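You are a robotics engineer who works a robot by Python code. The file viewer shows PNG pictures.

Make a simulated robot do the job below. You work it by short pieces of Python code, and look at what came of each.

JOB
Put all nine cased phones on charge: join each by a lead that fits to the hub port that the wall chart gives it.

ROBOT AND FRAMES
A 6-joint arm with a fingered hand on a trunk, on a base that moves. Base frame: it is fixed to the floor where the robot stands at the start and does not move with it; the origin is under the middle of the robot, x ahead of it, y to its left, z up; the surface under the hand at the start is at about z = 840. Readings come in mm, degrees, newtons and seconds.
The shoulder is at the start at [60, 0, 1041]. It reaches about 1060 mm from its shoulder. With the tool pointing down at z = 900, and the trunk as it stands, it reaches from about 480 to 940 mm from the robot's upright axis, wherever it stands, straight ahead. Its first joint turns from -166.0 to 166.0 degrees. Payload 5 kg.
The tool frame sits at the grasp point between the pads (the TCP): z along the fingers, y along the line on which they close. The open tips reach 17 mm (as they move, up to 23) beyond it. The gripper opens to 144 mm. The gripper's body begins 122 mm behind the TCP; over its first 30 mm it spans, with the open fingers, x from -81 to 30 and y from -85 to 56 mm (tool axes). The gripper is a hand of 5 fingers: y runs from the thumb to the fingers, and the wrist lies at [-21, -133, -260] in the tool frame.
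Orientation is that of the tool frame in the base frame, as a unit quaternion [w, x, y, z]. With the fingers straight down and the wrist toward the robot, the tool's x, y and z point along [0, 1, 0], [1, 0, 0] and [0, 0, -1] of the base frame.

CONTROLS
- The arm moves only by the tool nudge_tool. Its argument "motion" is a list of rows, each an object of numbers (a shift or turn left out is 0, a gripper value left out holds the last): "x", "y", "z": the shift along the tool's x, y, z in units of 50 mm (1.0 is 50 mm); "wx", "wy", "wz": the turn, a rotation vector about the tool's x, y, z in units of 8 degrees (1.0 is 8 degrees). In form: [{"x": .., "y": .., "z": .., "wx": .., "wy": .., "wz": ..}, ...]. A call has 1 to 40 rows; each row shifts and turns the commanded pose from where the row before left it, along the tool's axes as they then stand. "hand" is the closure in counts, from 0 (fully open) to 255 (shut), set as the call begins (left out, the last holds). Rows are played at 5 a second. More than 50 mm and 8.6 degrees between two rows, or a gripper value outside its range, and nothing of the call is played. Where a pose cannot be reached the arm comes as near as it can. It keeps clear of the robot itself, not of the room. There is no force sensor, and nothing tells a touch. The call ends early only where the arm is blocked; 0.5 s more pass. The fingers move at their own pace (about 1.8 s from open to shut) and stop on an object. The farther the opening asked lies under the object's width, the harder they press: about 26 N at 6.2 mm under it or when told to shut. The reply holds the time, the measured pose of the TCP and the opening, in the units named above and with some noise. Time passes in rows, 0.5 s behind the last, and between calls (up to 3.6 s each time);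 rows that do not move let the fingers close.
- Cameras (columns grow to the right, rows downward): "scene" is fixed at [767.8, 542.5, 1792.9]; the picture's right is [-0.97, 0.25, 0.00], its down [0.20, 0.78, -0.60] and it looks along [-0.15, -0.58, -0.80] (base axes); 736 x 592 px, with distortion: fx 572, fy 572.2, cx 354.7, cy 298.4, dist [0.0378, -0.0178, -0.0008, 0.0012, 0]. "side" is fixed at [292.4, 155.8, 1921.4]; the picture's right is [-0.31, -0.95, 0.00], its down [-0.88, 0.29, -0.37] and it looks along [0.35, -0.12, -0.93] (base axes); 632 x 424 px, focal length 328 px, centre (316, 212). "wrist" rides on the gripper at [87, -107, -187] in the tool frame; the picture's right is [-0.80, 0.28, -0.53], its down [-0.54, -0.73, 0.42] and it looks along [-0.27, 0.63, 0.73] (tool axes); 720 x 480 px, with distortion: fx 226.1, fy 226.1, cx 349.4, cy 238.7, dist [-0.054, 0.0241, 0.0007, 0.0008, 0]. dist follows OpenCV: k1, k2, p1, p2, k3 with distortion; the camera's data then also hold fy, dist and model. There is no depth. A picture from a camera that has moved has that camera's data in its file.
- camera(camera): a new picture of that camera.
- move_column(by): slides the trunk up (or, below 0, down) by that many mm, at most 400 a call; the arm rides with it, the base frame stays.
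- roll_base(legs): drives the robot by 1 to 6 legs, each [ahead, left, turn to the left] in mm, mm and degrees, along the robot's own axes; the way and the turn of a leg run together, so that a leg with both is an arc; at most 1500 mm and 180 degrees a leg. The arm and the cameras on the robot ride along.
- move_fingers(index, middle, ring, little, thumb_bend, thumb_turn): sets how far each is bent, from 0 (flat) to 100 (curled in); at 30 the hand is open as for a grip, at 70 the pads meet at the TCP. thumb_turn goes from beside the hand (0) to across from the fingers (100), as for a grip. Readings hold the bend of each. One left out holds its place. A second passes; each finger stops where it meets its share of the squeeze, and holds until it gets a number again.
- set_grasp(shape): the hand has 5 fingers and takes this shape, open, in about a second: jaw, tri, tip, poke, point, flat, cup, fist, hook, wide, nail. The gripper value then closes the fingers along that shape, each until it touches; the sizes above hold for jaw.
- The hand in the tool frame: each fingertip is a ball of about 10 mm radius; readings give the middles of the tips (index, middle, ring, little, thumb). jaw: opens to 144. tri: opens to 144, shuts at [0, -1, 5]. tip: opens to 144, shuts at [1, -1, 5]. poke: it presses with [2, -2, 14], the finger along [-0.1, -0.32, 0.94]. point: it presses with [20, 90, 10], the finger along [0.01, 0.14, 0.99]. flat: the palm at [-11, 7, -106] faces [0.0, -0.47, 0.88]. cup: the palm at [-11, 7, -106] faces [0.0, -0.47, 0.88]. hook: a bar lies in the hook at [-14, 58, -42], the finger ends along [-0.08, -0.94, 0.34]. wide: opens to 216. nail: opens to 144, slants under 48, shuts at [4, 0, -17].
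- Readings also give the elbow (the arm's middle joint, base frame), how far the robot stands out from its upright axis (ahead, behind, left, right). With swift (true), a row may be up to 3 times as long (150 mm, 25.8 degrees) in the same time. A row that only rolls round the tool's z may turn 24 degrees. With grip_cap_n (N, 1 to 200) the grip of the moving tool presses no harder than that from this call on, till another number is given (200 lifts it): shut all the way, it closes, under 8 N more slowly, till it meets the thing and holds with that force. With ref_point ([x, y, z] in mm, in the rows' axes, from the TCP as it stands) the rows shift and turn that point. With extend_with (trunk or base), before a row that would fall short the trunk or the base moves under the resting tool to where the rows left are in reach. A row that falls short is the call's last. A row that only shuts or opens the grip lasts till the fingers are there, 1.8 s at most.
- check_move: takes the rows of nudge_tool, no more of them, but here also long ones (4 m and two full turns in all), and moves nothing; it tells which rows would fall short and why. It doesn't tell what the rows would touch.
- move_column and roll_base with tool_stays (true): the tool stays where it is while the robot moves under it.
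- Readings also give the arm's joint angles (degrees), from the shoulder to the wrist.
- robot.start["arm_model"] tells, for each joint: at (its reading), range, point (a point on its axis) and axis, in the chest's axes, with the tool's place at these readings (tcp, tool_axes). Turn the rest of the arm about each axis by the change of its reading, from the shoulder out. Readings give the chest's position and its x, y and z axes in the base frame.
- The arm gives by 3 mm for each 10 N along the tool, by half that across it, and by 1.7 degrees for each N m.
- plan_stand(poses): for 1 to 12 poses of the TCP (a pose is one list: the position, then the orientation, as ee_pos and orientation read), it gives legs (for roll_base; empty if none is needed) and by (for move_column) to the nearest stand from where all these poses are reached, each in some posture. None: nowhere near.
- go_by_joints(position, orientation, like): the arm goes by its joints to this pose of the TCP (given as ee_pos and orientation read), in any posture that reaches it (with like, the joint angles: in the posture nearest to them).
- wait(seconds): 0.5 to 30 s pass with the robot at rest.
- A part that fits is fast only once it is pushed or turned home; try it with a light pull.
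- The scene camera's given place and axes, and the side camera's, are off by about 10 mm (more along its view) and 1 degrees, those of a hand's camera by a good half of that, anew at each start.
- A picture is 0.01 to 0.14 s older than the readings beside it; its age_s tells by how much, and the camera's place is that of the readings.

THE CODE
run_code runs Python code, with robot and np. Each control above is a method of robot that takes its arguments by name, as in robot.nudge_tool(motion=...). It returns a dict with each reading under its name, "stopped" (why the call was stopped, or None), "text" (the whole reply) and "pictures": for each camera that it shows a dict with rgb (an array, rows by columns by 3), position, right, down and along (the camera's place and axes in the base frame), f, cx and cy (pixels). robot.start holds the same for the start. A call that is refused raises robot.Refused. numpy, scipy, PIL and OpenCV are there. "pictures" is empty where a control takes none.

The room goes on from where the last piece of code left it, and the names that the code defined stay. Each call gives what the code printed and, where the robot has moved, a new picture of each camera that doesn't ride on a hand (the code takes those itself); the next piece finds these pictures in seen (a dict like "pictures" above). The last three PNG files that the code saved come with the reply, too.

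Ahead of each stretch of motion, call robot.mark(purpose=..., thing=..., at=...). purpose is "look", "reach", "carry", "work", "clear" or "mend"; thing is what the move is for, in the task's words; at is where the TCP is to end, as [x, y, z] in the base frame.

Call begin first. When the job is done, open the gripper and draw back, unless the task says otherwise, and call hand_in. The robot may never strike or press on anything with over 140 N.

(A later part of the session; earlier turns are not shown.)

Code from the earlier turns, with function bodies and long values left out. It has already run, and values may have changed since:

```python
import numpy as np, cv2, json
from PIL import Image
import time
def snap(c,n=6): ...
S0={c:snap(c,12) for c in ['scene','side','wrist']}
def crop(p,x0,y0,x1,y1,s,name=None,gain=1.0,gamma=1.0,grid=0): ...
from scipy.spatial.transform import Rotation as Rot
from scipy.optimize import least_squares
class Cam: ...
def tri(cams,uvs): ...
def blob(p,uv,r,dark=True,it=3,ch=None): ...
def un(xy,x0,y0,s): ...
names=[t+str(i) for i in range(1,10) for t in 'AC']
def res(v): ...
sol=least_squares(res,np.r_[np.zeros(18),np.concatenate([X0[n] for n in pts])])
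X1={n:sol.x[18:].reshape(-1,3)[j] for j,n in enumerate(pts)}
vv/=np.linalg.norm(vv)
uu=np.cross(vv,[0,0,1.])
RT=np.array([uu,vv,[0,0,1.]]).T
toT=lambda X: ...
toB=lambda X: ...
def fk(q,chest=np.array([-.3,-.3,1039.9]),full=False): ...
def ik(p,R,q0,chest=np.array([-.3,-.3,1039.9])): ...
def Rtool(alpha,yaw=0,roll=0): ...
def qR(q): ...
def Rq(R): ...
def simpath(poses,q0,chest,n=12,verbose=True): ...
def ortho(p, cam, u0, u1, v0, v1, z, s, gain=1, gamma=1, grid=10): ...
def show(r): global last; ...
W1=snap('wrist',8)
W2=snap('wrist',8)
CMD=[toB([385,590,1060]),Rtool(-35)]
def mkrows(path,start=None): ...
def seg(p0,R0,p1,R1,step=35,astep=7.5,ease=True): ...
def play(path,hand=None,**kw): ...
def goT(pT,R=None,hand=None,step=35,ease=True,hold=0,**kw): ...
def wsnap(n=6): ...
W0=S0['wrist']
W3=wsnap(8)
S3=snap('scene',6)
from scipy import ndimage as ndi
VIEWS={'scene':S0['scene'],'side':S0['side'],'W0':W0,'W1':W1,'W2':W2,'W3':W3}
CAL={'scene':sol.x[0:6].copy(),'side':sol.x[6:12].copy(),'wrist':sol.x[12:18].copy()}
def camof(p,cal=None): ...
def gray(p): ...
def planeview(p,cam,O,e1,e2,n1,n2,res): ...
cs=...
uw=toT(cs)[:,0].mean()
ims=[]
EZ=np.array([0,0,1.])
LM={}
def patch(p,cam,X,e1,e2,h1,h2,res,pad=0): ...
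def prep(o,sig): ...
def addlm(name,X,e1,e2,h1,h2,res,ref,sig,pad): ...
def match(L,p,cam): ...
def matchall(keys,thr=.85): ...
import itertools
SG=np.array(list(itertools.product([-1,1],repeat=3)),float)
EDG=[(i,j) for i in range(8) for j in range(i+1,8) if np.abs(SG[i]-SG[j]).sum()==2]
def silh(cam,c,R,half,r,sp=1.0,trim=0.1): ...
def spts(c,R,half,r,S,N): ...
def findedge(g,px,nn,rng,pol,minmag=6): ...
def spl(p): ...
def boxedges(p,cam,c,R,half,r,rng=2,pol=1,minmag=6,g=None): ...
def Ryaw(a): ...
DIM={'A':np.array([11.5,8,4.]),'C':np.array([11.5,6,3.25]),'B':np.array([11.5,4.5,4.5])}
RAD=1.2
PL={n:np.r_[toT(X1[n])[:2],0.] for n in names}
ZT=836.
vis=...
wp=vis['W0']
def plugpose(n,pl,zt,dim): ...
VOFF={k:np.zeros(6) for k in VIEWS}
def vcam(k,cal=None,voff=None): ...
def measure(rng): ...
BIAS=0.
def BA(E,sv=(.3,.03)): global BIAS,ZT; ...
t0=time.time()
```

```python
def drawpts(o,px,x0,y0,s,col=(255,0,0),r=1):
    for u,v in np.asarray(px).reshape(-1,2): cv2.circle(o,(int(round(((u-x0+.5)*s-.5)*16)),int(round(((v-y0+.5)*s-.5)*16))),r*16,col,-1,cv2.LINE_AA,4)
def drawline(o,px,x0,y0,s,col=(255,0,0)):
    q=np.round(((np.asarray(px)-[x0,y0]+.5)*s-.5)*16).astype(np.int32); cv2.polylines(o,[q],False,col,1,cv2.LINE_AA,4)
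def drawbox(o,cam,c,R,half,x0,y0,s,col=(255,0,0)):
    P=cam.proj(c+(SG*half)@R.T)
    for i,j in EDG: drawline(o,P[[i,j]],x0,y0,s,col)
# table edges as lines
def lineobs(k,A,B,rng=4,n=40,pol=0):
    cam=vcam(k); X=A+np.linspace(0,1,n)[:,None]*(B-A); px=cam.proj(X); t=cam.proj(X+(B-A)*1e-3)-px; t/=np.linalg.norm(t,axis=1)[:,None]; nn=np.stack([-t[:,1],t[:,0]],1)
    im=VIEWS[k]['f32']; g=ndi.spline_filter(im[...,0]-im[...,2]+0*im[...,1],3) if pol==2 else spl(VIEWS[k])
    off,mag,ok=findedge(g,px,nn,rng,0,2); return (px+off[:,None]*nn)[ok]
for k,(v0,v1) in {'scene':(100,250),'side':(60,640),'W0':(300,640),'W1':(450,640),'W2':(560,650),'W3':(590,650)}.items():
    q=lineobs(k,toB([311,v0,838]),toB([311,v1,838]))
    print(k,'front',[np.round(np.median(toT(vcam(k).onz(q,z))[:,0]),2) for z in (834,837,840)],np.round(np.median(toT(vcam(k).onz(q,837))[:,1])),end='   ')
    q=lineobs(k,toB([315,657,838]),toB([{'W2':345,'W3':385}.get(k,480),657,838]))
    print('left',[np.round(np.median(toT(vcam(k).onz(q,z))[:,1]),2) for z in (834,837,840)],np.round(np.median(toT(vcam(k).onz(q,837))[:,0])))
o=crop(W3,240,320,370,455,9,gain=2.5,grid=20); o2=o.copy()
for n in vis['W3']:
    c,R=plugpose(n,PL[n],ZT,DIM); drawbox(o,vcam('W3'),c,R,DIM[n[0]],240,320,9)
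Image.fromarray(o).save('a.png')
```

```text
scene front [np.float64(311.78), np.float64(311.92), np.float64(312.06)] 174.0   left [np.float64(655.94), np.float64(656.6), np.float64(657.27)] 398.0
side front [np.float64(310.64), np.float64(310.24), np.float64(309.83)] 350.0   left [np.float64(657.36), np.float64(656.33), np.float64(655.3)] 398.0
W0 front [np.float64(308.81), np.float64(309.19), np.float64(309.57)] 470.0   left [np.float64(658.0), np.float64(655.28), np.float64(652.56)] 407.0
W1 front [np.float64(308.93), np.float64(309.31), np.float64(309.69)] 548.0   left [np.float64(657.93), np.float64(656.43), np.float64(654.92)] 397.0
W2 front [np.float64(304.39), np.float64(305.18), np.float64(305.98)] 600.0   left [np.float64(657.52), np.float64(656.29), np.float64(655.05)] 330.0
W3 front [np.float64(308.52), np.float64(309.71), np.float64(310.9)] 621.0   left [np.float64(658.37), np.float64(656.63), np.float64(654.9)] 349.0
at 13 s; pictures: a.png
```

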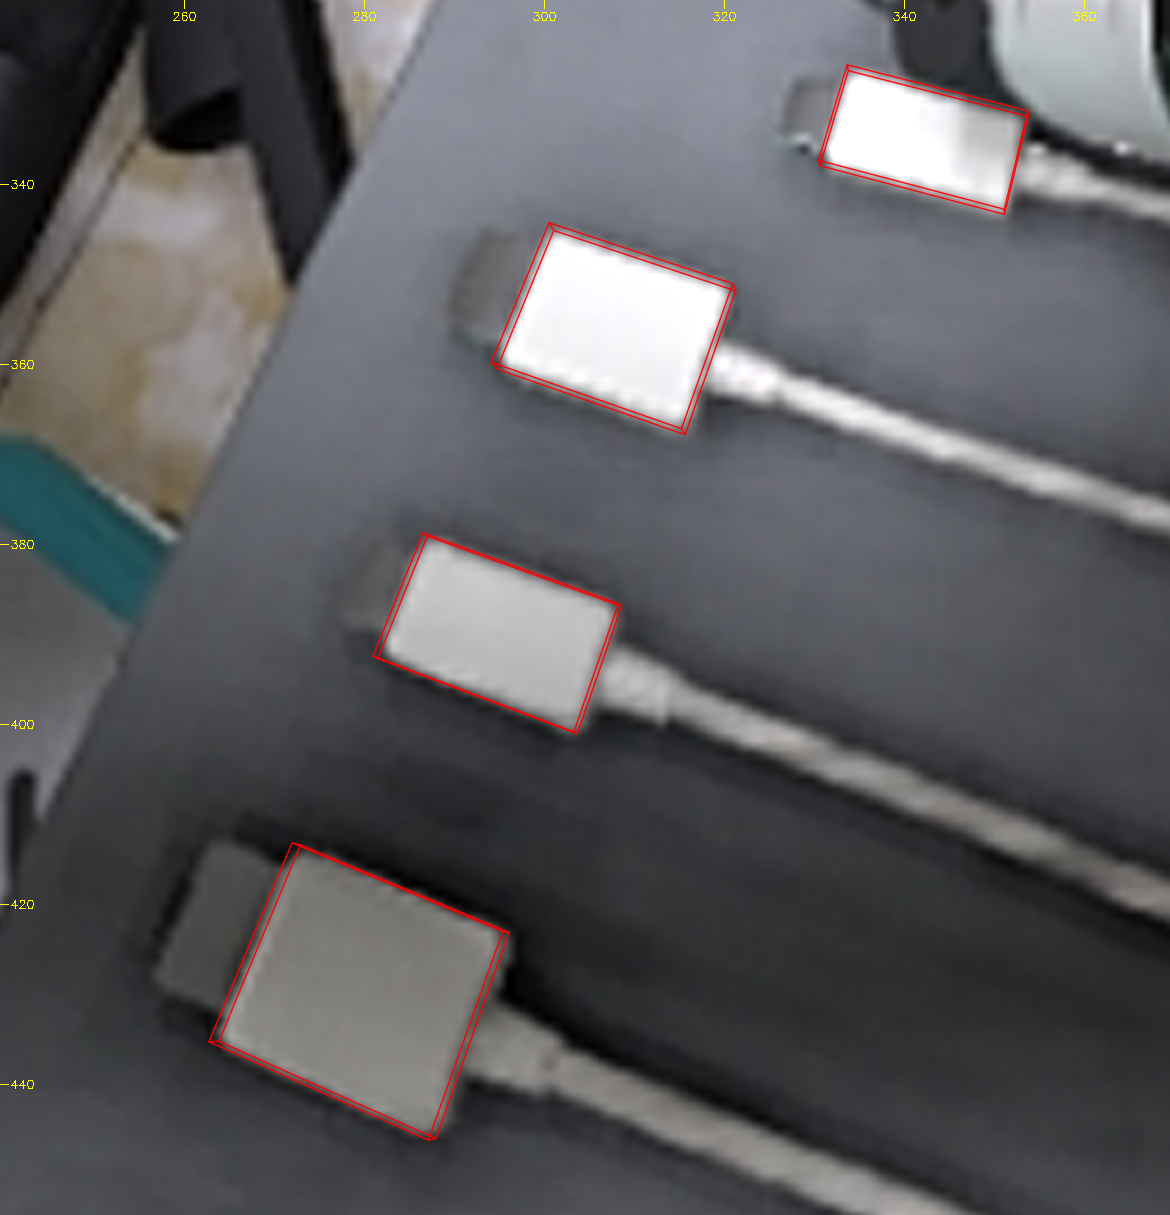

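```python
MOUNT_P=np.array([87.9,-108.6,-187.5]); MOUNT_R=np.mean([qR(W['read']['orientation']).T@Cam(W).R for W in [W0,W1,W2,W3]],0); U_,_,V_=np.linalg.svd(MOUNT_R); MOUNT_R=U_@V_
def toolpose(W):
    c=Cam(W); R=c.R@MOUNT_R.T; return c.pos-R@MOUNT_P,R
def ball(cam,X,r):
    d=X-cam.pos; d/=np.linalg.norm(d); a=np.cross(d,[0,0,1.]); a/=np.linalg.norm(a); b=np.cross(d,a); t=np.linspace(0,2*np.pi,41)[:,None]
    return cam.proj(X+r*(np.cos(t)*a+np.sin(t)*b))
def tipview(p,cam,W,i,hw,s,gain,gamma=.7,r=10):
    pt,R=toolpose(W); X=pt+R@W['read']['fingertips'][i]; u=cam.proj(X); x0,y0=int(u[0])-hw,int(u[1])-hw
    o=crop(p,x0,y0,x0+2*hw,y0+2*hw,s,gain=gain,gamma=gamma); drawpts(o,ball(cam,X,r),x0,y0,s)
    for k,col in enumerate([(255,0,0),(0,255,0),(0,0,255)]): drawline(o,cam.proj(np.array([X,X+R[:,k]*10])),x0,y0,s,col)
    return o
S2=dict(S3)
r1=[tipview(W0,vcam('W0'),W0,4,20,10,2.5),tipview(W3,vcam('W3'),W3,4,20,10,2.5),tipview(W3,vcam('W3'),W3,0,20,10,2.5)]
r2=[tipview(S0['scene'],vcam('scene'),W0,1,20,10,1.2),tipview(S3,vcam('scene'),W3,0,20,10,1.2),tipview(S3,vcam('scene'),W3,4,20,10,1.2)]
r3=[tipview(S0['scene'],vcam('scene'),W0,4,20,10,1.2),tipview(W0,vcam('W0'),W0,0,20,10,3),tipview(W2,vcam('W2'),W2,0,20,10,3)]
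Image.fromarray(np.vstack([np.hstack(r1),np.hstack(r2),np.hstack(r3)])).save('a.png')
```

```text
at 13 s; pictures: a.png
```

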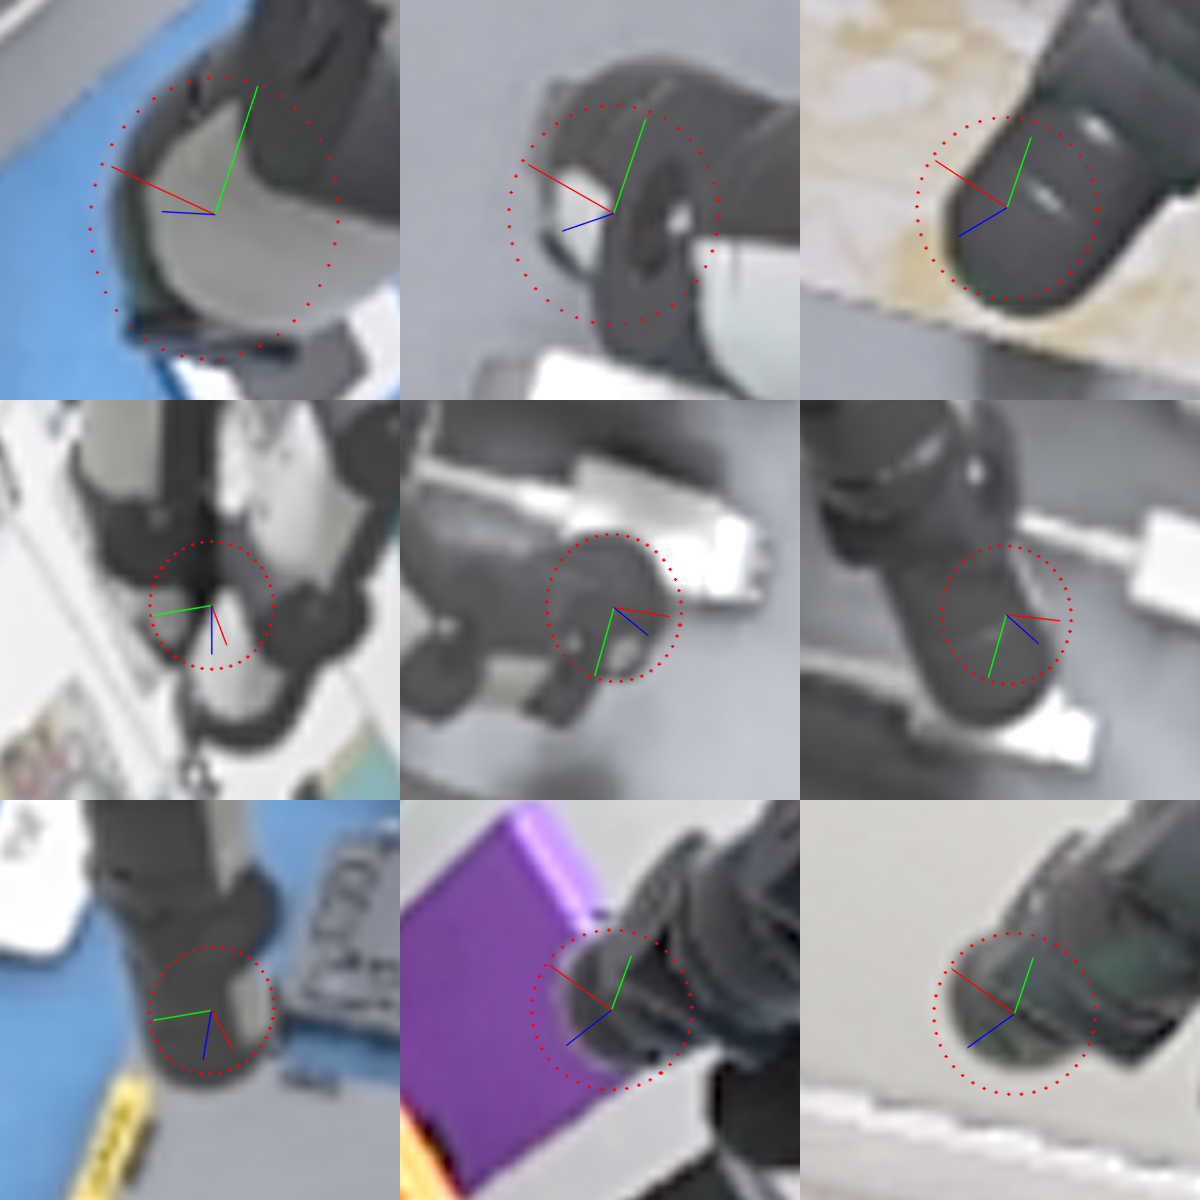

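```python
AP=-35
def pickpose(pl,zc,back=1.5,side=0.,mid=(0.4,-1.8,5.),ap=None):
    R=Rtool(AP if ap is None else ap,yaw=pl[2]); c=toB([pl[0],pl[1],zc])+Ryaw(pl[2])@np.array([back,side,0])
    return c-R@np.array(mid),R
p,R=pickpose(PL['A1'],846.3,side=2.7)
print(toT(p))
robot.mark(purpose='reach',thing='hub plug of the first lead',at=p.tolist())
r=goT(toT(p)+[0,0,12],R,hand=219,step=20,hold=1)
W4=wsnap(5); S4=snap('scene',4)
def dev(W):
    p,R=toolpose(W); c=W['read'].get('cmd',CMD); print('   cam-derived - cmd',toT(p-c[0]),'rot',toT(np.degrees(Rot.from_matrix(R@c[1].T).as_rotvec())))
dev(W3); dev(W4)
a=crop(W4,300,240,400,350,7,gain=2.2,grid=20); b=crop(S4,355,480,445,579,7.78,grid=20)
Image.fromarray(np.hstack([a[:769],b[:769]])).save('a.png')
```

```text
[382.84 616.4  850.17]
t 14.1 T [382.86 616.02 862.2 ] alpha -34.9 y [-0.05  1.   -0.  ] w 18.6 stop None q [7.9, 33.5, 0.0, 99.3, -105.2, -86.3, 122.4] chest [123.5, 188.4, 1039.9]
   n 4 cmd [382.84 616.4  862.17] meas-cmd [ 0.02 -0.38  0.03] rot [-0.18 -0.1  -0.15] tips [0.6, 20.2, 5.6] [0.1, -21.4, 4.7]
   cam-derived - cmd [ 0.08 -0.29 -0.17] rot [-0.18 -0.05  0.07]
   cam-derived - cmd [-0.76 -0.51 -0.1 ] rot [-0.28 -0.01 -0.06]
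at 14 s; pictures: scene, side, a.png
```

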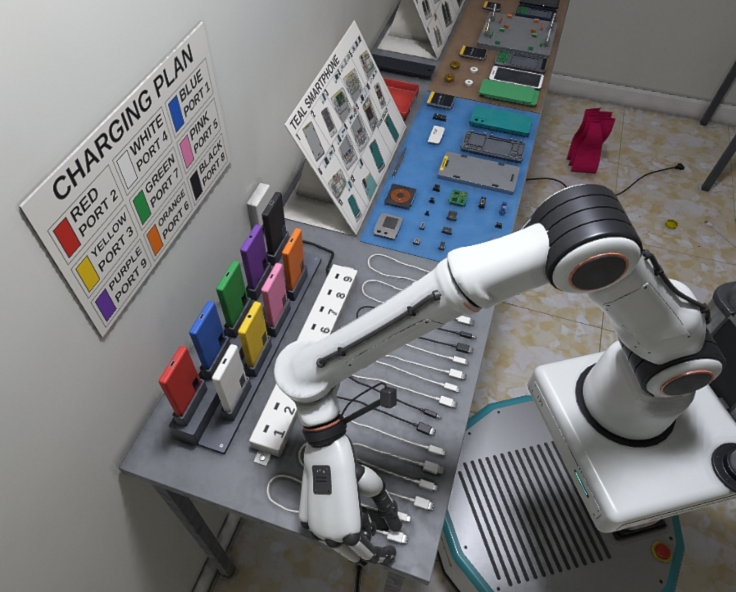

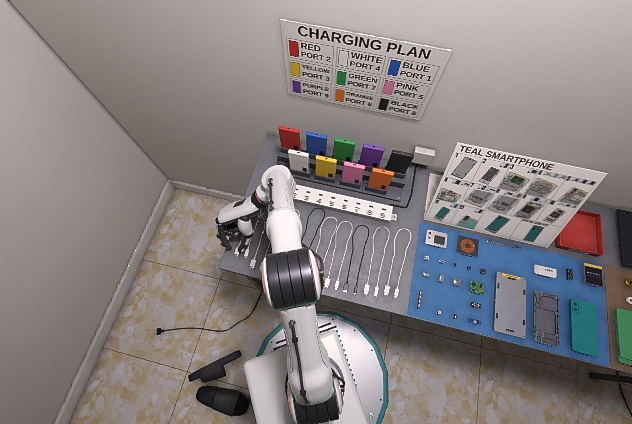

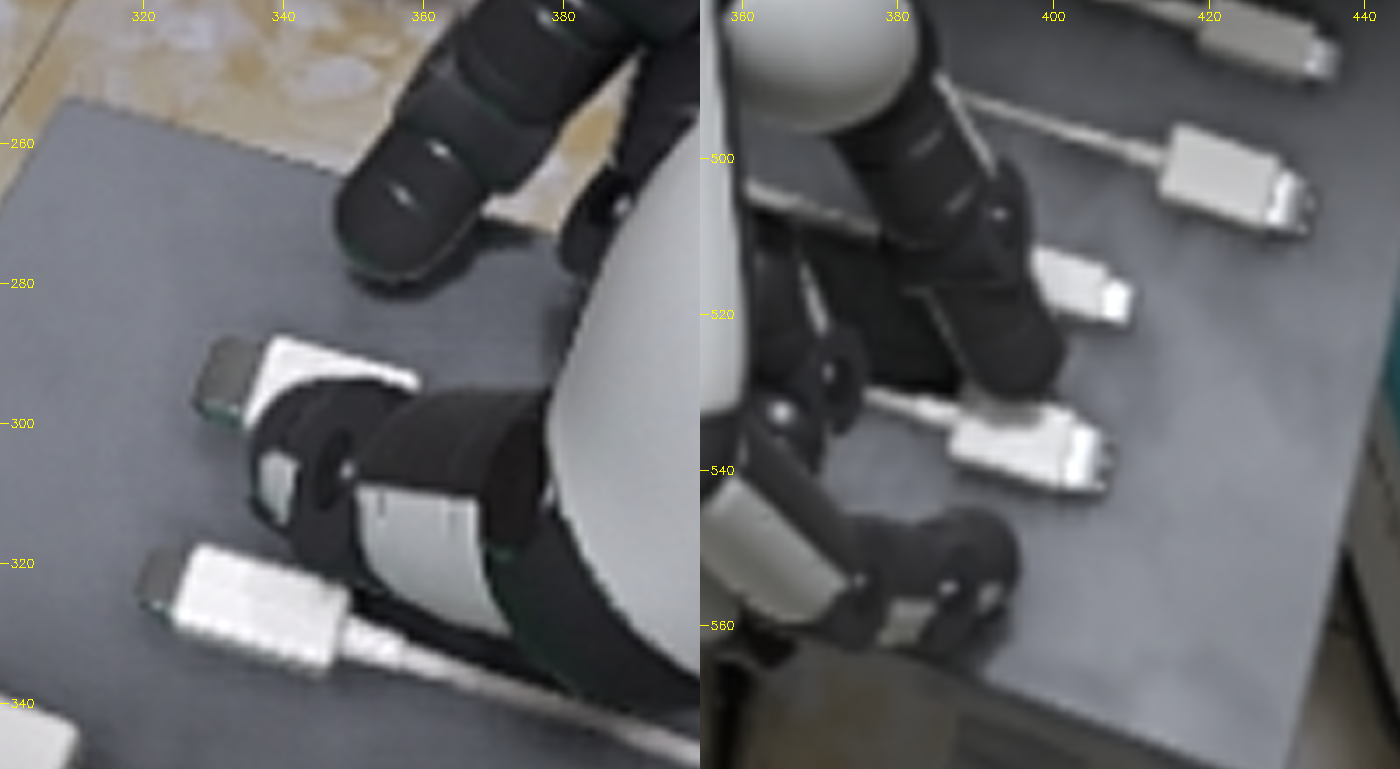

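```python
def ov(p,cam,W,x0,y0,x1,y1,s,gain,plugs=()):
    o=crop(p,x0,y0,x1,y1,s,gain=gain,gamma=.8); pt,R=toolpose(W)
    for i in (0,4): drawpts(o,ball(cam,pt+R@W['read']['fingertips'][i],9),x0,y0,s)
    for n in plugs:
        c=toB([PL[n][0],PL[n][1],844.7 if n[0]=='A' else 843.7]); drawbox(o,cam,c,Ryaw(PL[n][2]),DIM[n[0]]*[1,1,0],x0,y0,s,(0,255,0))
    return o
a=ov(W4,camof(W4),W4,300,240,400,350,7,2.2,['A1','C1']); b=ov(S4,camof(S4),W4,355,480,445,579,7.78,1,['A1','C1','A2'])
Image.fromarray(np.hstack([a[:769],b[:769]])).save('a.png')
```

```text
at 14 s; pictures: a.png
```

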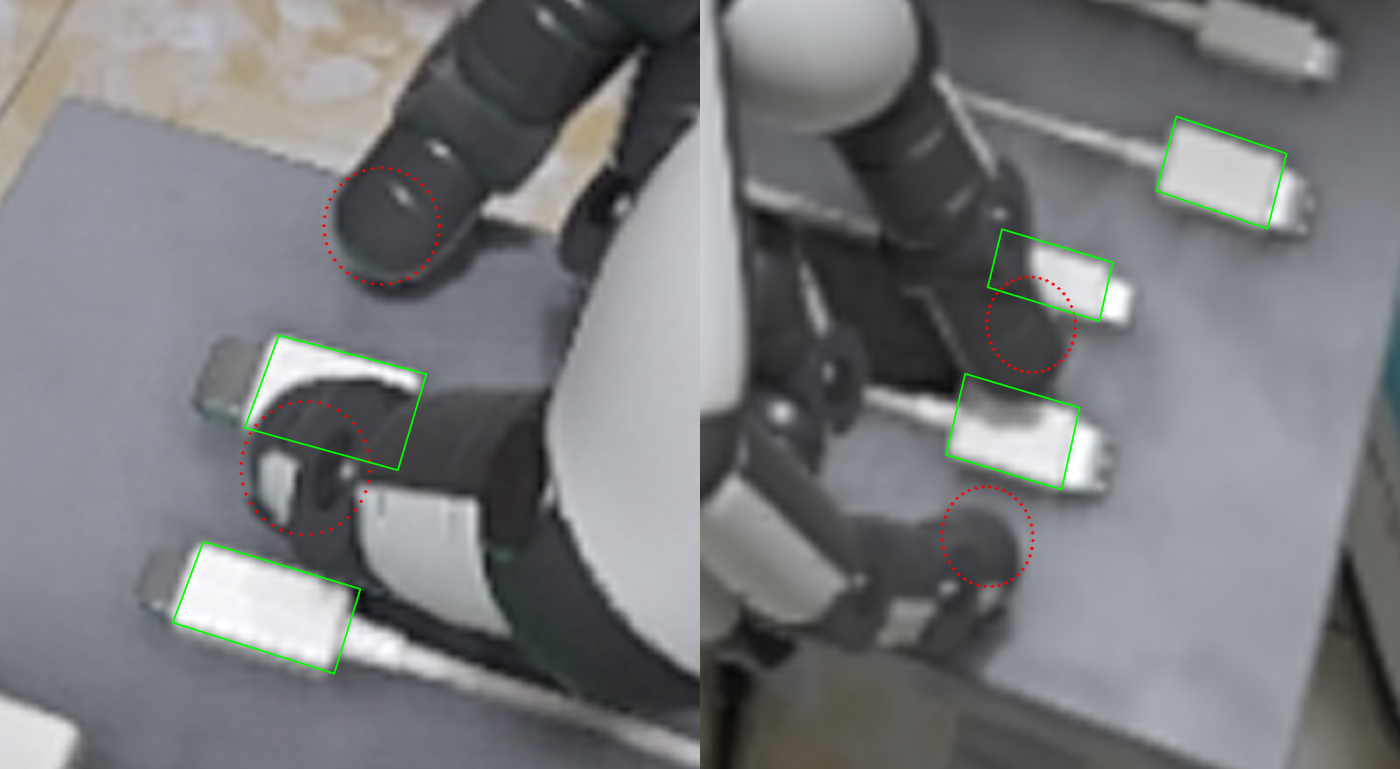

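```python
VIEWS['W4']=W4; VOFF['W4']=np.zeros(6); vis['W4']=['C1','A2','C2']; matchall(['W4'])
def arcfit(p,c0,r0,a0,a1,rng=2.5):
    c=np.array(c0,float); r=r0
    for it in range(4):
        t=np.radians(np.linspace(a0,a1,24)); nn=np.stack([np.cos(t),np.sin(t)],1); px=c+r*nn
        off,mag,ok=findedge(spl(p),px,nn,rng if it<2 else 1.2,-1,2); q=(px+off[:,None]*nn)[ok]
        s=least_squares(lambda x:np.r_[np.linalg.norm(q-x[:2],axis=1)-x[2],(x[2]-r0)*.5],np.r_[c,r],loss='soft_l1',f_scale=.3); c=s.x[:2]; r=s.x[2]
    return c,r,q
specs=[('S4i',S4,W4,0,(390,550.5),5.2,-110,60,1.2),('S4t',S4,W4,4,(395.6,524.6),5.4,-10,160,1.2),('W4i',W4,W4,0,(355,271),7.8,30,220,2.5),
('S0i',S0['scene'],W0,0,(356,170),6,20,110,1.2),('S0t',S0['scene'],W0,4,(453,150),6,40,170,1.2),('W0i',W0,W0,0,(364,227),6,80,220,3),('W2i',W2,W2,0,(368,235),6.5,60,220,3),('W0t',W0,W0,4,(323.5,375),11.5,150,240,2.5),('W2t',W2,W2,4,(323.5,375),11.5,150,240,2.5)]
tiles=[];ARC={}
for nm,p,W,i,c0,r0,a0,a1,gain in specs:
    c,r,q=arcfit(p,c0,r0,a0,a1); ARC[nm]=(c,r,q,p,W,i); cam=camof(p); pt,R=toolpose(W); X=pt+R@W['read']['fingertips'][i]; u=cam.proj(X)
    x0,y0=int(c[0])-16,int(c[1])-16; o=crop(p,x0,y0,x0+32,y0+32,12,gain=gain,gamma=.7); drawpts(o,q,x0,y0,12,(0,255,0)); drawpts(o,c,x0,y0,12,(0,255,0),3); drawpts(o,u,x0,y0,12,(255,0,0),3); tiles.append(o)
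    d=cam.ray(q); cc=cam.ray(c); print(nm,c,'pred',u,'r mm %.2f'%(np.mean(np.arccos(d@cc))*np.linalg.norm(X-cam.pos)))
Image.fromarray(np.vstack([np.hstack(tiles[i:i+3]) for i in (0,3,6)])).save('a.png')
X=tri([camof(S4),camof(W4)],[ARC['S4i'][0],ARC['W4i'][0]]); pt,R=toolpose(W4); print('index tri',toT(X),R.T@(X-pt))
for k,i in (('i',0),('t',4)):
    X=tri([camof(S0['scene']),camof(W0)],[ARC['S0'+k][0],ARC['W0'+k][0]]); pt,R=toolpose(W0); print(k,R.T@(X-pt),W0['read']['fingertips'][i])
```

```text
W4 10; 
S4i [388.64 551.76] pred [391.45 548.45] r mm 10.62
S4t [395.21 525.29] pred [397.06 521.22] r mm 9.32
W4i [355.59 270.09] pred [354.   271.77] r mm 9.14
S0i [356.96 170.22] pred [357.88 169.75] r mm 9.30
S0t [452.94 150.32] pred [453.65 148.55] r mm 10.21
W0i [365.59 227.17] pred [362.47 228.43] r mm 9.15
W2i [368.83 234.17] pred [367.81 235.93] r mm 9.36
W0t [330.15 374.21] pred [321.48 374.34] r mm 14.80
W2t [327.7  372.65] pred [321.48 374.34] r mm 12.70
index tri [378.87 640.72 854.59] [-2.66 24.99  7.11]
i [ 7.9  83.34  4.01] [9.1, 81.1, 4.8]
t [ -6.71 -81.99   7.71] [0.0, -83.0, 2.4]
at 14 s; pictures: a.png
```

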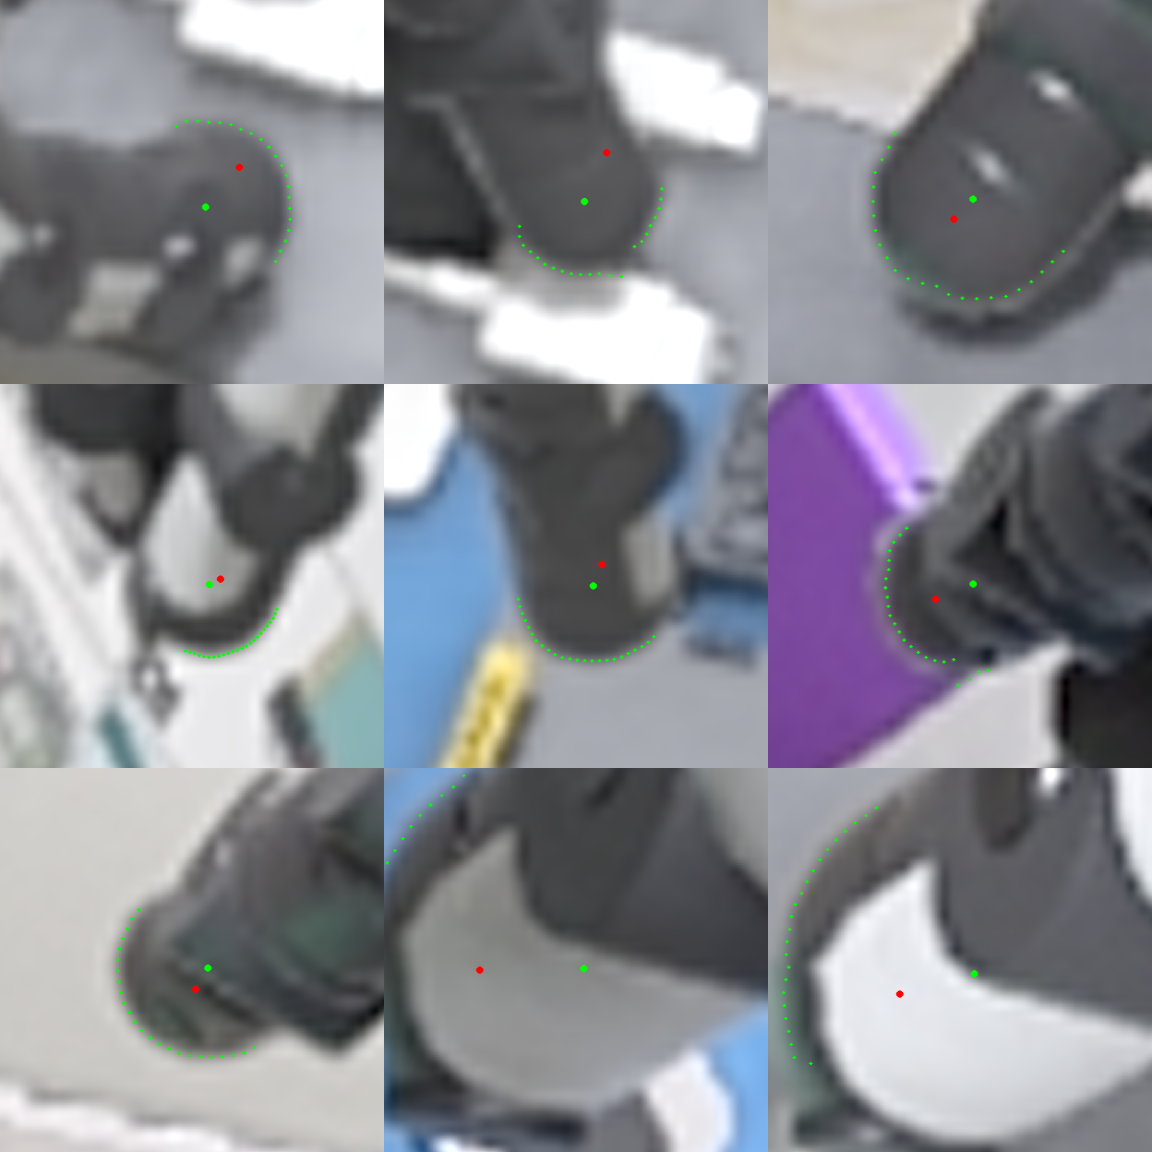

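```python
TOPZ={'A':844.7,'C':843.7}; DIM['A']=np.array([12.,8.1,0]); DIM['C']=np.array([12.,6.1,0])
RECT=np.array([[-1,-1,0],[1,-1,0],[1,1,0],[-1,1,0.]])
def rectedges(p,cam,c,R,half,rng=2,pol=1,minmag=6,trim=.15,sp=1.0,g=None,sides=range(4)):
    S=[];nn=[];I=[]; cp=cam.proj(c)
    for i in sides:
        a,b=RECT[i],RECT[(i+1)%4]; pa,pb=cam.proj(c+R@(a*half)),cam.proj(c+R@(b*half)); L=np.linalg.norm(pb-pa); t=(pb-pa)/L; n=np.array([-t[1],t[0]])
        if n@(pa-cp)<0: n=-n
        for s in np.linspace(trim,1-trim,max(2,int(L*(1-2*trim)/sp))): S.append(a+(b-a)*s); nn.append(n); I.append(i)
    S=np.array(S);nn=np.array(nn); px=cam.proj(c+(S*half)@R.T)
    off,mag,ok=findedge(spl(p) if g is None else g,px,nn,rng,pol,minmag)
    return dict(S=S[ok],q=(px+off[:,None]*nn)[ok],nn=nn[ok],mag=mag[ok],I=np.array(I)[ok])
vis['scene']=wp
def measure(rng):
    E=[]
    for k,ns in vis.items():
        cam=vcam(k)
        for n in ns:
            e=rectedges(VIEWS[k],cam,toB([PL[n][0],PL[n][1],TOPZ[n[0]]]),Ryaw(PL[n][2]),DIM[n[0]],rng,sides=(0,1,2) if k=='scene' else range(4)); e['k']=k;e['n']=n;E.append(e)
    return E
FO=[('S4i','scene','W4'),('S4t','scene','W4'),('W4i','W4','W4'),('S0i','scene','W0'),('S0t','scene','W0'),('W0i','W0','W0'),('W2i','W2','W2'),('W0t','W0','W0')]
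MSPEC=np.array([87.,-107,-187]); MD=np.zeros(6); FR=np.array([9.3,10.])
def tool_from_cam(cam,cal,md):
    Rd=Rot.from_rotvec(np.radians(cal[3:])).as_matrix(); Rn=cam.R@Rd.T; pn=cam.pos-Rn@cal[:3]
    R=Rn@Rot.from_rotvec(np.radians(md[3:])).as_matrix()@MOUNT_R.T
    return pn-R@(MSPEC+md[:3]),R
def BA(E,sv=(.5,.1),nfev=10):
    global BIAS,MD,FR
    lm=[n for n,L in LM.items() if len(L['obs'])>=2]; wk=[k for k in VIEWS if k[0]=='W']
    x0=np.r_[CAL['scene'],CAL['side'],CAL['wrist'],np.concatenate([VOFF[k] for k in wk]),TOPZ['A'],TOPZ['C'],BIAS,DIM['A'][:2],DIM['C'][:2],MD,FR,np.concatenate([PL[n] for n in wp]),np.concatenate([LM[n]['X'] for n in lm])]
    byv={k:[(j,LM[n]['obs'][k],.3 if n[0]=='f' else .15) for j,n in enumerate(lm) if k in LM[n]['obs']] for k in VIEWS}
    byv={k:(np.array([a[0] for a in v],int),np.array([a[1] for a in v]).reshape(-1,2),np.array([a[2] for a in v])*(1.5 if k=='side' else 1)) for k,v in byv.items()}
    isf=np.array([n[0]=='f' for n in lm]); ish=np.array([n[0] in'hd' for n in lm])
    base={k:Cam(VIEWS[k]) for k in VIEWS}
    EE={}
    for k in VIEWS:
        es=[e for e in E if e['k']==k and len(e['S'])]
        if es: EE[k]=(np.concatenate([[wp.index(e['n'])]*len(e['S']) for e in es]),)+tuple(np.concatenate([e[z] for e in es]) for z in('S','q','nn'))
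    isA=np.array([n[0]=='A' for n in wp])
    def unp(x):
        cal={'scene':x[:6],'side':x[6:12],'wrist':x[12:18]}; i=18; vo={k:np.zeros(6) for k in VIEWS}
        for k in wk: vo[k]=x[i:i+6]; i+=6
        g=x[i:i+15]; i+=15
        pl=x[i:i+3*len(wp)].reshape(-1,3); i+=3*len(wp)
        return cal,vo,g,pl,x[i:].reshape(-1,3)
    def f(x):
        cal,vo,g,pl,X=unp(x); cams={k:base[k].moved(cal[VIEWS[k]['cam']]).moved(vo[k]) for k in VIEWS}
        o=[cal['scene']/[6,6,12,.6,.6,.6],cal['side']/[6,6,12,.6,.6,.6],cal['wrist']/[3.5,3.5,7,.35,.35,.35],X[isf,2]/.5,(X[ish,2]-X[ish,2].mean())/.2,[g[2]/.2],g[7:13]/[.4,.4,.4,.07,.07,.07],(g[13:15]-[9.3,10])/.5]
        o+=[vo[k]/np.repeat(sv,3) for k in wk]
        for k,(j,uv,s) in byv.items():
            if len(j): o.append(((cams[k].proj(X[j])-uv)/s[:,None]).ravel())
        for k,(j,S,q,nn) in EE.items():
            h=np.where(isA[j,None],g[3:5],g[5:7])*S[:,:2]; a=np.radians(pl[j,2])
            Xp=np.stack([pl[j,0]+np.cos(a)*h[:,0]-np.sin(a)*h[:,1],pl[j,1]+np.sin(a)*h[:,0]+np.cos(a)*h[:,1],np.where(isA[j],g[0],g[1])],1)
            o.append((((cams[k].proj(toB(Xp))-q)*nn).sum(1)+g[2])/.6)
        for nm,k,kw in FO:
            c,r,q,p,W,i=ARC[nm]; pt,R=tool_from_cam(cams[kw],cal['wrist'],g[7:13]); d=pt+R@W['read']['fingertips'][i]-cams[k].pos
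            ry=cams[k].ray(q[::3]); o.append((np.linalg.norm(np.cross(ry,d),axis=1)-g[13+(i==4)])/1.0)
        return np.concatenate(o)
    s=least_squares(f,x0,loss='soft_l1',x_scale='jac',max_nfev=nfev)
    cal,vo,g,pl,X=unp(s.x); CAL.update(cal); VOFF.update(vo); TOPZ['A'],TOPZ['C'],BIAS=g[:3]; DIM['A'][:2]=g[3:5]; DIM['C'][:2]=g[5:7]; MD=g[7:13]; FR=g[13:15]
    for j,n in enumerate(wp): PL[n]=pl[j]
    for j,n in enumerate(lm): LM[n]['X']=X[j]
    sd=np.sqrt(np.diag(np.linalg.inv(s.jac.T@s.jac)))
    print('cost %.0f n %d'%(s.cost,len(s.fun)),'g',g,'sd top',sd[18+6*len(wk)],'hubz %.2f'%X[ish,2].mean()); print(CAL,sd[12:18]); print({k:VOFF[k] for k in wk})
    return s
t0=time.time(); s=BA(measure(2)); s=BA(measure(1.5)); print(time.time()-t0)
for n in wp[:4]: print(n,PL[n])
for k in ['W0','W1','W2','W3','W4']:
    pt,R=tool_from_cam(vcam(k),CAL['wrist'],MD); rd=VIEWS[k]['read']; print(k,toT(pt),'-ee',toT(pt-rd['ee_pos']),'-cmd',toT(pt-rd['cmd'][0]) if 'cmd' in rd else '', toT(np.degrees(Rot.from_matrix(R@qR(rd['orientation']).T).as_rotvec())))
print(toT(pt+R@W4['read']['fingertips'][0]),toT(pt+R@W4['read']['fingertips'][4]))
```

```text
cost 247 n 2164 g [843.9  842.89  -0.19  11.98   8.18  11.85   6.06   1.25  -3.75  -0.29   0.03   0.04  -0.01   9.22  10.67] sd top 1.281691345254325 hubz 867.84
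{'scene': array([-7.07, -7.39, -2.84,  0.42, -0.2 , -0.57]), 'side': array([ 7.17, -2.  , -4.12, -0.24,  0.31,  0.3 ]), 'wrist': array([-2.84,  0.74, -1.69,  0.16, -0.04, -0.5 ])} [1.06 1.32 0.74 0.09 0.14 0.12]
{'W0': array([-0.71,  0.11, -0.47,  0.08,  0.08,  0.04]), 'W1': array([ 0.22, -0.32, -0.09,  0.14,  0.02,  0.03]), 'W2': array([-0.35,  0.06,  1.  , -0.03, -0.07, -0.15]), 'W3': array([-0.13,  0.27, -0.  , -0.08, -0.06, -0.15]), 'W4': array([ 0.8 ,  0.68,  1.18, -0.05,  0.  , -0.05])}
cost 185 n 2140 g [847.95 846.99  -0.17  11.82   8.08  11.69   5.98   0.02  -0.44  -0.14   0.05   0.01   0.01   9.19  10.67] sd top 0.9475848265846286 hubz 871.09
{'scene': array([-12.7 , -10.52,   3.78,   0.34,   0.34,  -0.54]), 'side': array([ 5.78, -3.72, -0.28, -0.49,  0.44,  0.53]), 'wrist': array([-5.34,  1.51, -2.86,  0.01, -0.02, -0.37])} [0.64 0.84 0.63 0.07 0.1  0.1 ]
{'W0': array([-0.02,  0.01, -0.16,  0.03,  0.02,  0.08]), 'W1': array([2.04, 0.07, 0.49, 0.01, 0.01, 0.03]), 'W2': array([-0.26, -0.06,  1.11,  0.05, -0.03, -0.05]), 'W3': array([-0.44, -0.12, -0.58, -0.02, -0.02, -0.07]), 'W4': array([ 0.2 , -0.06,  0.21,  0.02,  0.06,  0.01])}
63.88094091415405
A1 [376.34 607.21   2.38]
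C1 [377.57 575.27   2.73]
A2 [349.51 543.72  -0.16]
C2 [349.38 511.79   0.22]
W0 [ 519.73  141.12 1200.11] -ee [-0.09 -1.03  0.71] -cmd  [ 0.12 -0.01  0.05]
W1 [ 520.32  364.89 1199.54] -ee [-0.36 -0.62  0.64] -cmd  [ 0.09 -0.09  0.03]
W2 [ 383.96  589.46 1060.63] -ee [-1.27 -1.9   1.03] -cmd  [0.09 0.05 0.02]
W3 [381.24 610.27 901.2 ] -ee [-0.91 -0.41  0.3 ] -cmd [-0.76 -1.73  1.2 ] [-0.04 -0.11 -0.04]
W4 [381.94 615.27 862.87] -ee [-0.92 -0.76  0.67] -cmd [-0.9  -1.13  0.71] [-0.02  0.07  0.03]
[377.2  635.23 858.55] [380.27 593.74 859.15]
at 14 s; pictures: none, as the robot has not moved
```

```python
from scipy.optimize._numdiff import approx_derivative, group_columns
import scipy.sparse as sps, types
def gn(f,x0,iters=25,sparse=True,c=1.0):
    x=np.array(x0,float); lam=1e-6; rho=lambda r:(c*c*(np.sqrt(1+(r/c)**2)-1)).sum()
    J=approx_derivative(f,x,method='2-point',abs_step=1e-4)
    if sparse:
        Ssp=sps.csr_matrix((J!=0).astype(int)); grp=group_columns(Ssp)
    r=f(x)
    for it in range(iters):
        if it: J=approx_derivative(f,x,method='2-point',abs_step=1e-4,sparsity=(Ssp,grp)).toarray() if sparse else approx_derivative(f,x,method='2-point',abs_step=1e-4)
        w=1/np.sqrt(1+(r/c)**2); A=J.T@(J*w[:,None]); b=J.T@(w*r)
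        for k in range(8):
            d=-np.linalg.solve(A+lam*np.diag(np.diag(A)+1e-9),b); rn=f(x+d)
            if rho(rn)<=rho(r): break
            lam*=20
        else: break
        dc=rho(r)-rho(rn); x=x+d; r=rn; lam=max(lam/10,1e-10)
        if dc<1e-3: break
    return types.SimpleNamespace(x=x,cost=rho(r),fun=r,jac=J*np.sqrt(w)[:,None],it=it)
import inspect
_ls=least_squares
def BA2(E,**k):
    global least_squares
    least_squares=lambda f,x0,**kw: gn(f,x0)
    try: return BA(E,**k)
    finally: least_squares=_ls
t0=time.time(); s=BA2(measure(1.5)); print(s.it,time.time()-t0)
for n in wp: print(n,PL[n])
for k in ['W0','W1','W2','W3','W4']:
    pt,R=tool_from_cam(vcam(k),CAL['wrist'],MD); rd=VIEWS[k]['read']; print(k,toT(pt),'-ee',toT(pt-rd['ee_pos']),'-cmd',toT(pt-rd['cmd'][0]) if 'cmd' in rd else '', toT(np.degrees(Rot.from_matrix(R@qR(rd['orientation']).T).as_rotvec())))
print(toT(pt+R@W4['read']['fingertips'][0]),toT(pt+R@W4['read']['fingertips'][4]))
for i in range(1,10): print(i,toT(LM['h%d'%i]['X']))
```

```text
cost 172 n 2121 g [847.74 846.78  -0.17  11.8    8.08  11.65   5.98   0.06  -0.44  -0.19   0.04   0.02   0.01   9.22  10.69] sd top 0.8684030576830579 hubz 870.89
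{'scene': array([-12.44, -10.33,   4.01,   0.34,   0.32,  -0.53]), 'side': array([ 5.66, -3.39, -0.02, -0.48,  0.45,  0.53]), 'wrist': array([-5.37,  1.63, -2.72,  0.01, -0.  , -0.37])} [0.57 0.71 0.56 0.07 0.09 0.09]
{'W0': array([-0.13, -0.04, -0.17,  0.03,  0.02,  0.08]), 'W1': array([1.89, 0.03, 0.49, 0.01, 0.01, 0.04]), 'W2': array([-0.27, -0.04,  1.16,  0.04, -0.03, -0.05]), 'W3': array([-0.42, -0.08, -0.56, -0.02, -0.02, -0.07]), 'W4': array([ 0.23, -0.01,  0.24,  0.01,  0.06,  0.01])}
3 7.114184141159058
A1 [376.42 607.17   2.34]
C1 [377.64 575.23   2.72]
A2 [349.58 543.69  -0.17]
C2 [349.45 511.76   0.22]
A3 [349.57 480.37  -0.07]
C3 [349.33 448.31   0.26]
A5 [353.12 351.79  -1.48]
C5 [351.68 319.78  -1.38]
A6 [349.06 289.63   0.98]
C6 [349.2  257.51   0.81]
A8 [360.64 161.66   1.35]
C8 [360.58 129.63   1.07]
A9 [371.93  97.56  -0.92]
C9 [370.56  65.64  -1.14]
W0 [ 519.67  141.17 1200.03] -ee [-0.15 -0.98  0.63] -cmd  [ 0.12 -0.    0.05]
W1 [ 520.24  364.93 1199.44] -ee [-0.44 -0.58  0.54] -cmd  [ 0.08 -0.09  0.02]
W2 [ 383.97  589.44 1060.51] -ee [-1.26 -1.92  0.91] -cmd  [0.08 0.05 0.02]
W3 [381.3  610.23 901.09] -ee [-0.85 -0.45  0.19] -cmd [-0.7  -1.77  1.09] [-0.04 -0.12 -0.03]
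W4 [382.   615.23 862.74] -ee [-0.86 -0.8   0.54] -cmd [-0.84 -1.17  0.57] [-0.03  0.07  0.03]
[377.26 635.19 858.42] [380.33 593.7  859.02]
1 [635.51 517.28 870.92]
2 [635.41 472.24 870.88]
3 [635.26 427.44 870.88]
4 [635.3  382.36 870.92]
5 [635.29 337.28 870.92]
6 [635.44 291.92 870.87]
7 [635.23 247.17 870.92]
8 [634.91 202.1  870.92]
9 [634.96 157.16 870.92]
at 14 s; pictures: none, as the robot has not moved
```

```python
def pathT(pts,R=None):
    return [(toB(p),CMD[1].copy() if R is None else R) for p in pts]
c=toT(CMD[0]); R=Rtool(AP,2.3)
r=play(pathT([c+[-.9,-3.5,-1.5],c+[-.9,-3.5,-5.5],c+[-.9,-3.5,-8.6]],R))
W5=wsnap(4); S5=snap('scene',4)
def two(W,S,box=(300,240,400,350),gain=2.2,name='a.png'):
    a=crop(W,*box,7,gain=gain,grid=20); u=camof(S).proj(np.array(W['read']['ee_pos'])); x0,y0=int(u[0])-45,int(u[1])-50
    b=crop(S,x0,y0,x0+90,y0+100,7.7,grid=20); h=min(a.shape[0],b.shape[0]); Image.fromarray(np.hstack([a[:h],b[:h]])).save(name)
two(W5,S5)
```

```text
t 15.1 T [383.18 613.49 857.  ] alpha -35.0 y [-0.04  1.   -0.01] w 18.7 stop None q [8.2, 33.7, 0.0, 99.7, -105.4, -85.5, 121.7] chest [123.1, 188.2, 1040.1]
   n 3 cmd [381.94 612.9  853.57] meas-cmd [1.24 0.59 3.43] rot [-0.36 -0.01  0.18] tips [0.6, 20.2, 5.6] [2.0, -22.6, 5.5]
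at 15 s; pictures: scene, side, a.png
```

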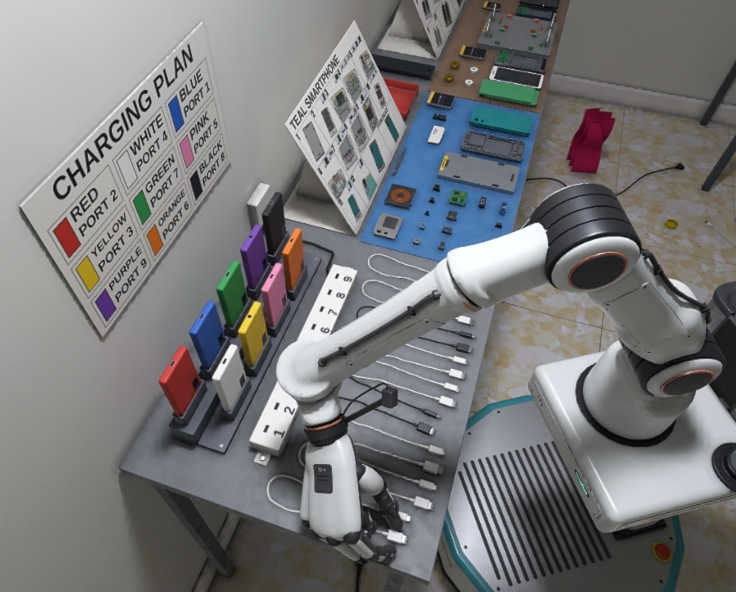

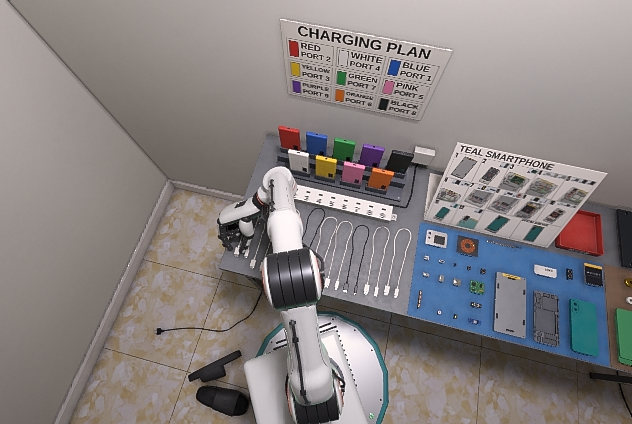

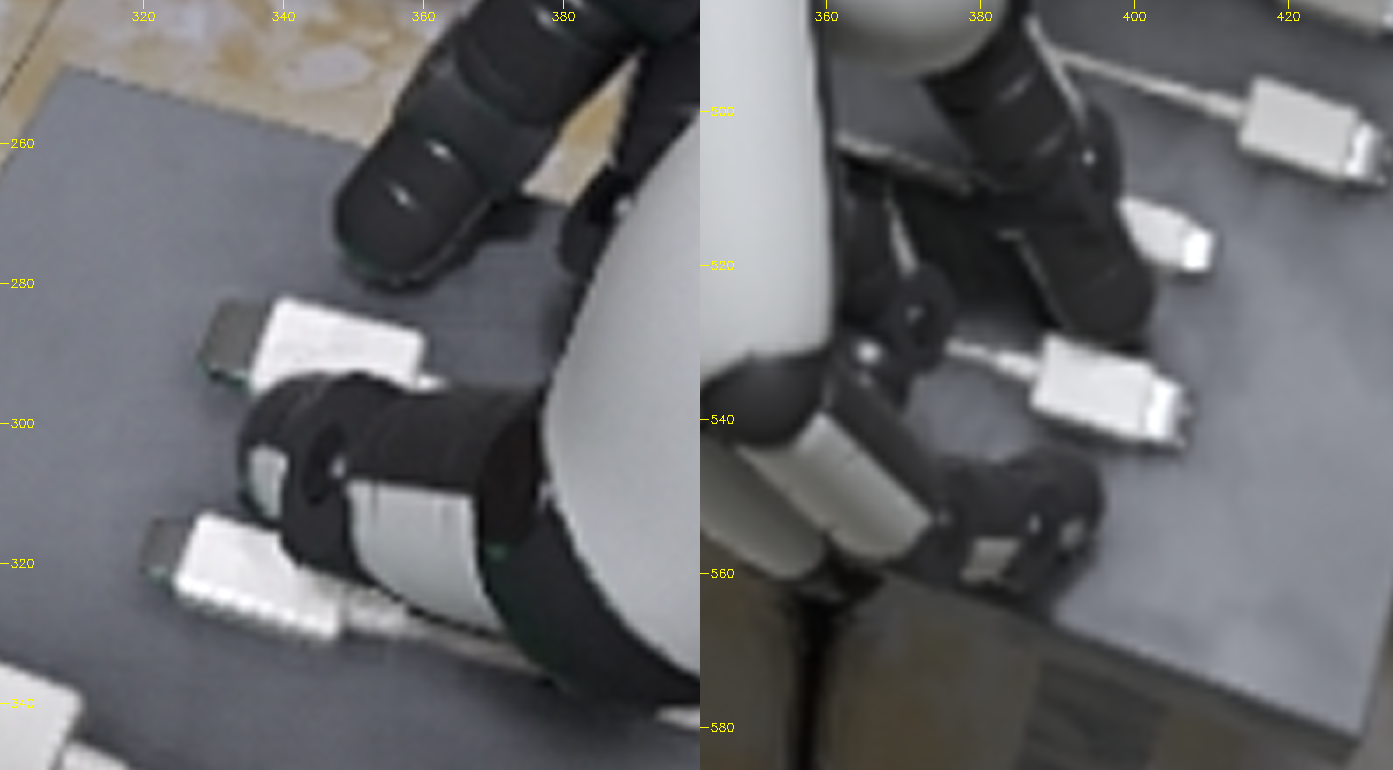

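```python
c=toT(CMD[0])
r=play(pathT([c+[0,1.0,3.0],c+[0,5.5,3.0],c+[0,5.5,3.0],c+[0,2.0,2.5],c+[0,1.8,0]]))
W6=wsnap(4); S6=snap('scene',4); two(W6,S6)
```

```text
t 16.6 T [382.88 613.42 857.7 ] alpha -35.0 y [-0.04  1.   -0.01] w 19.9 stop None q [8.0, 33.7, 0.0, 99.6, -105.4, -85.4, 122.0] chest [123.1, 188.2, 1040.0]
   n 5 cmd [381.94 614.7  853.57] meas-cmd [ 0.94 -1.28  4.13] rot [-0.29  0.02  0.04] tips [0.6, 20.2, 5.6] [1.1, -20.0, 3.4]
at 17 s; pictures: scene, side, a.png
```

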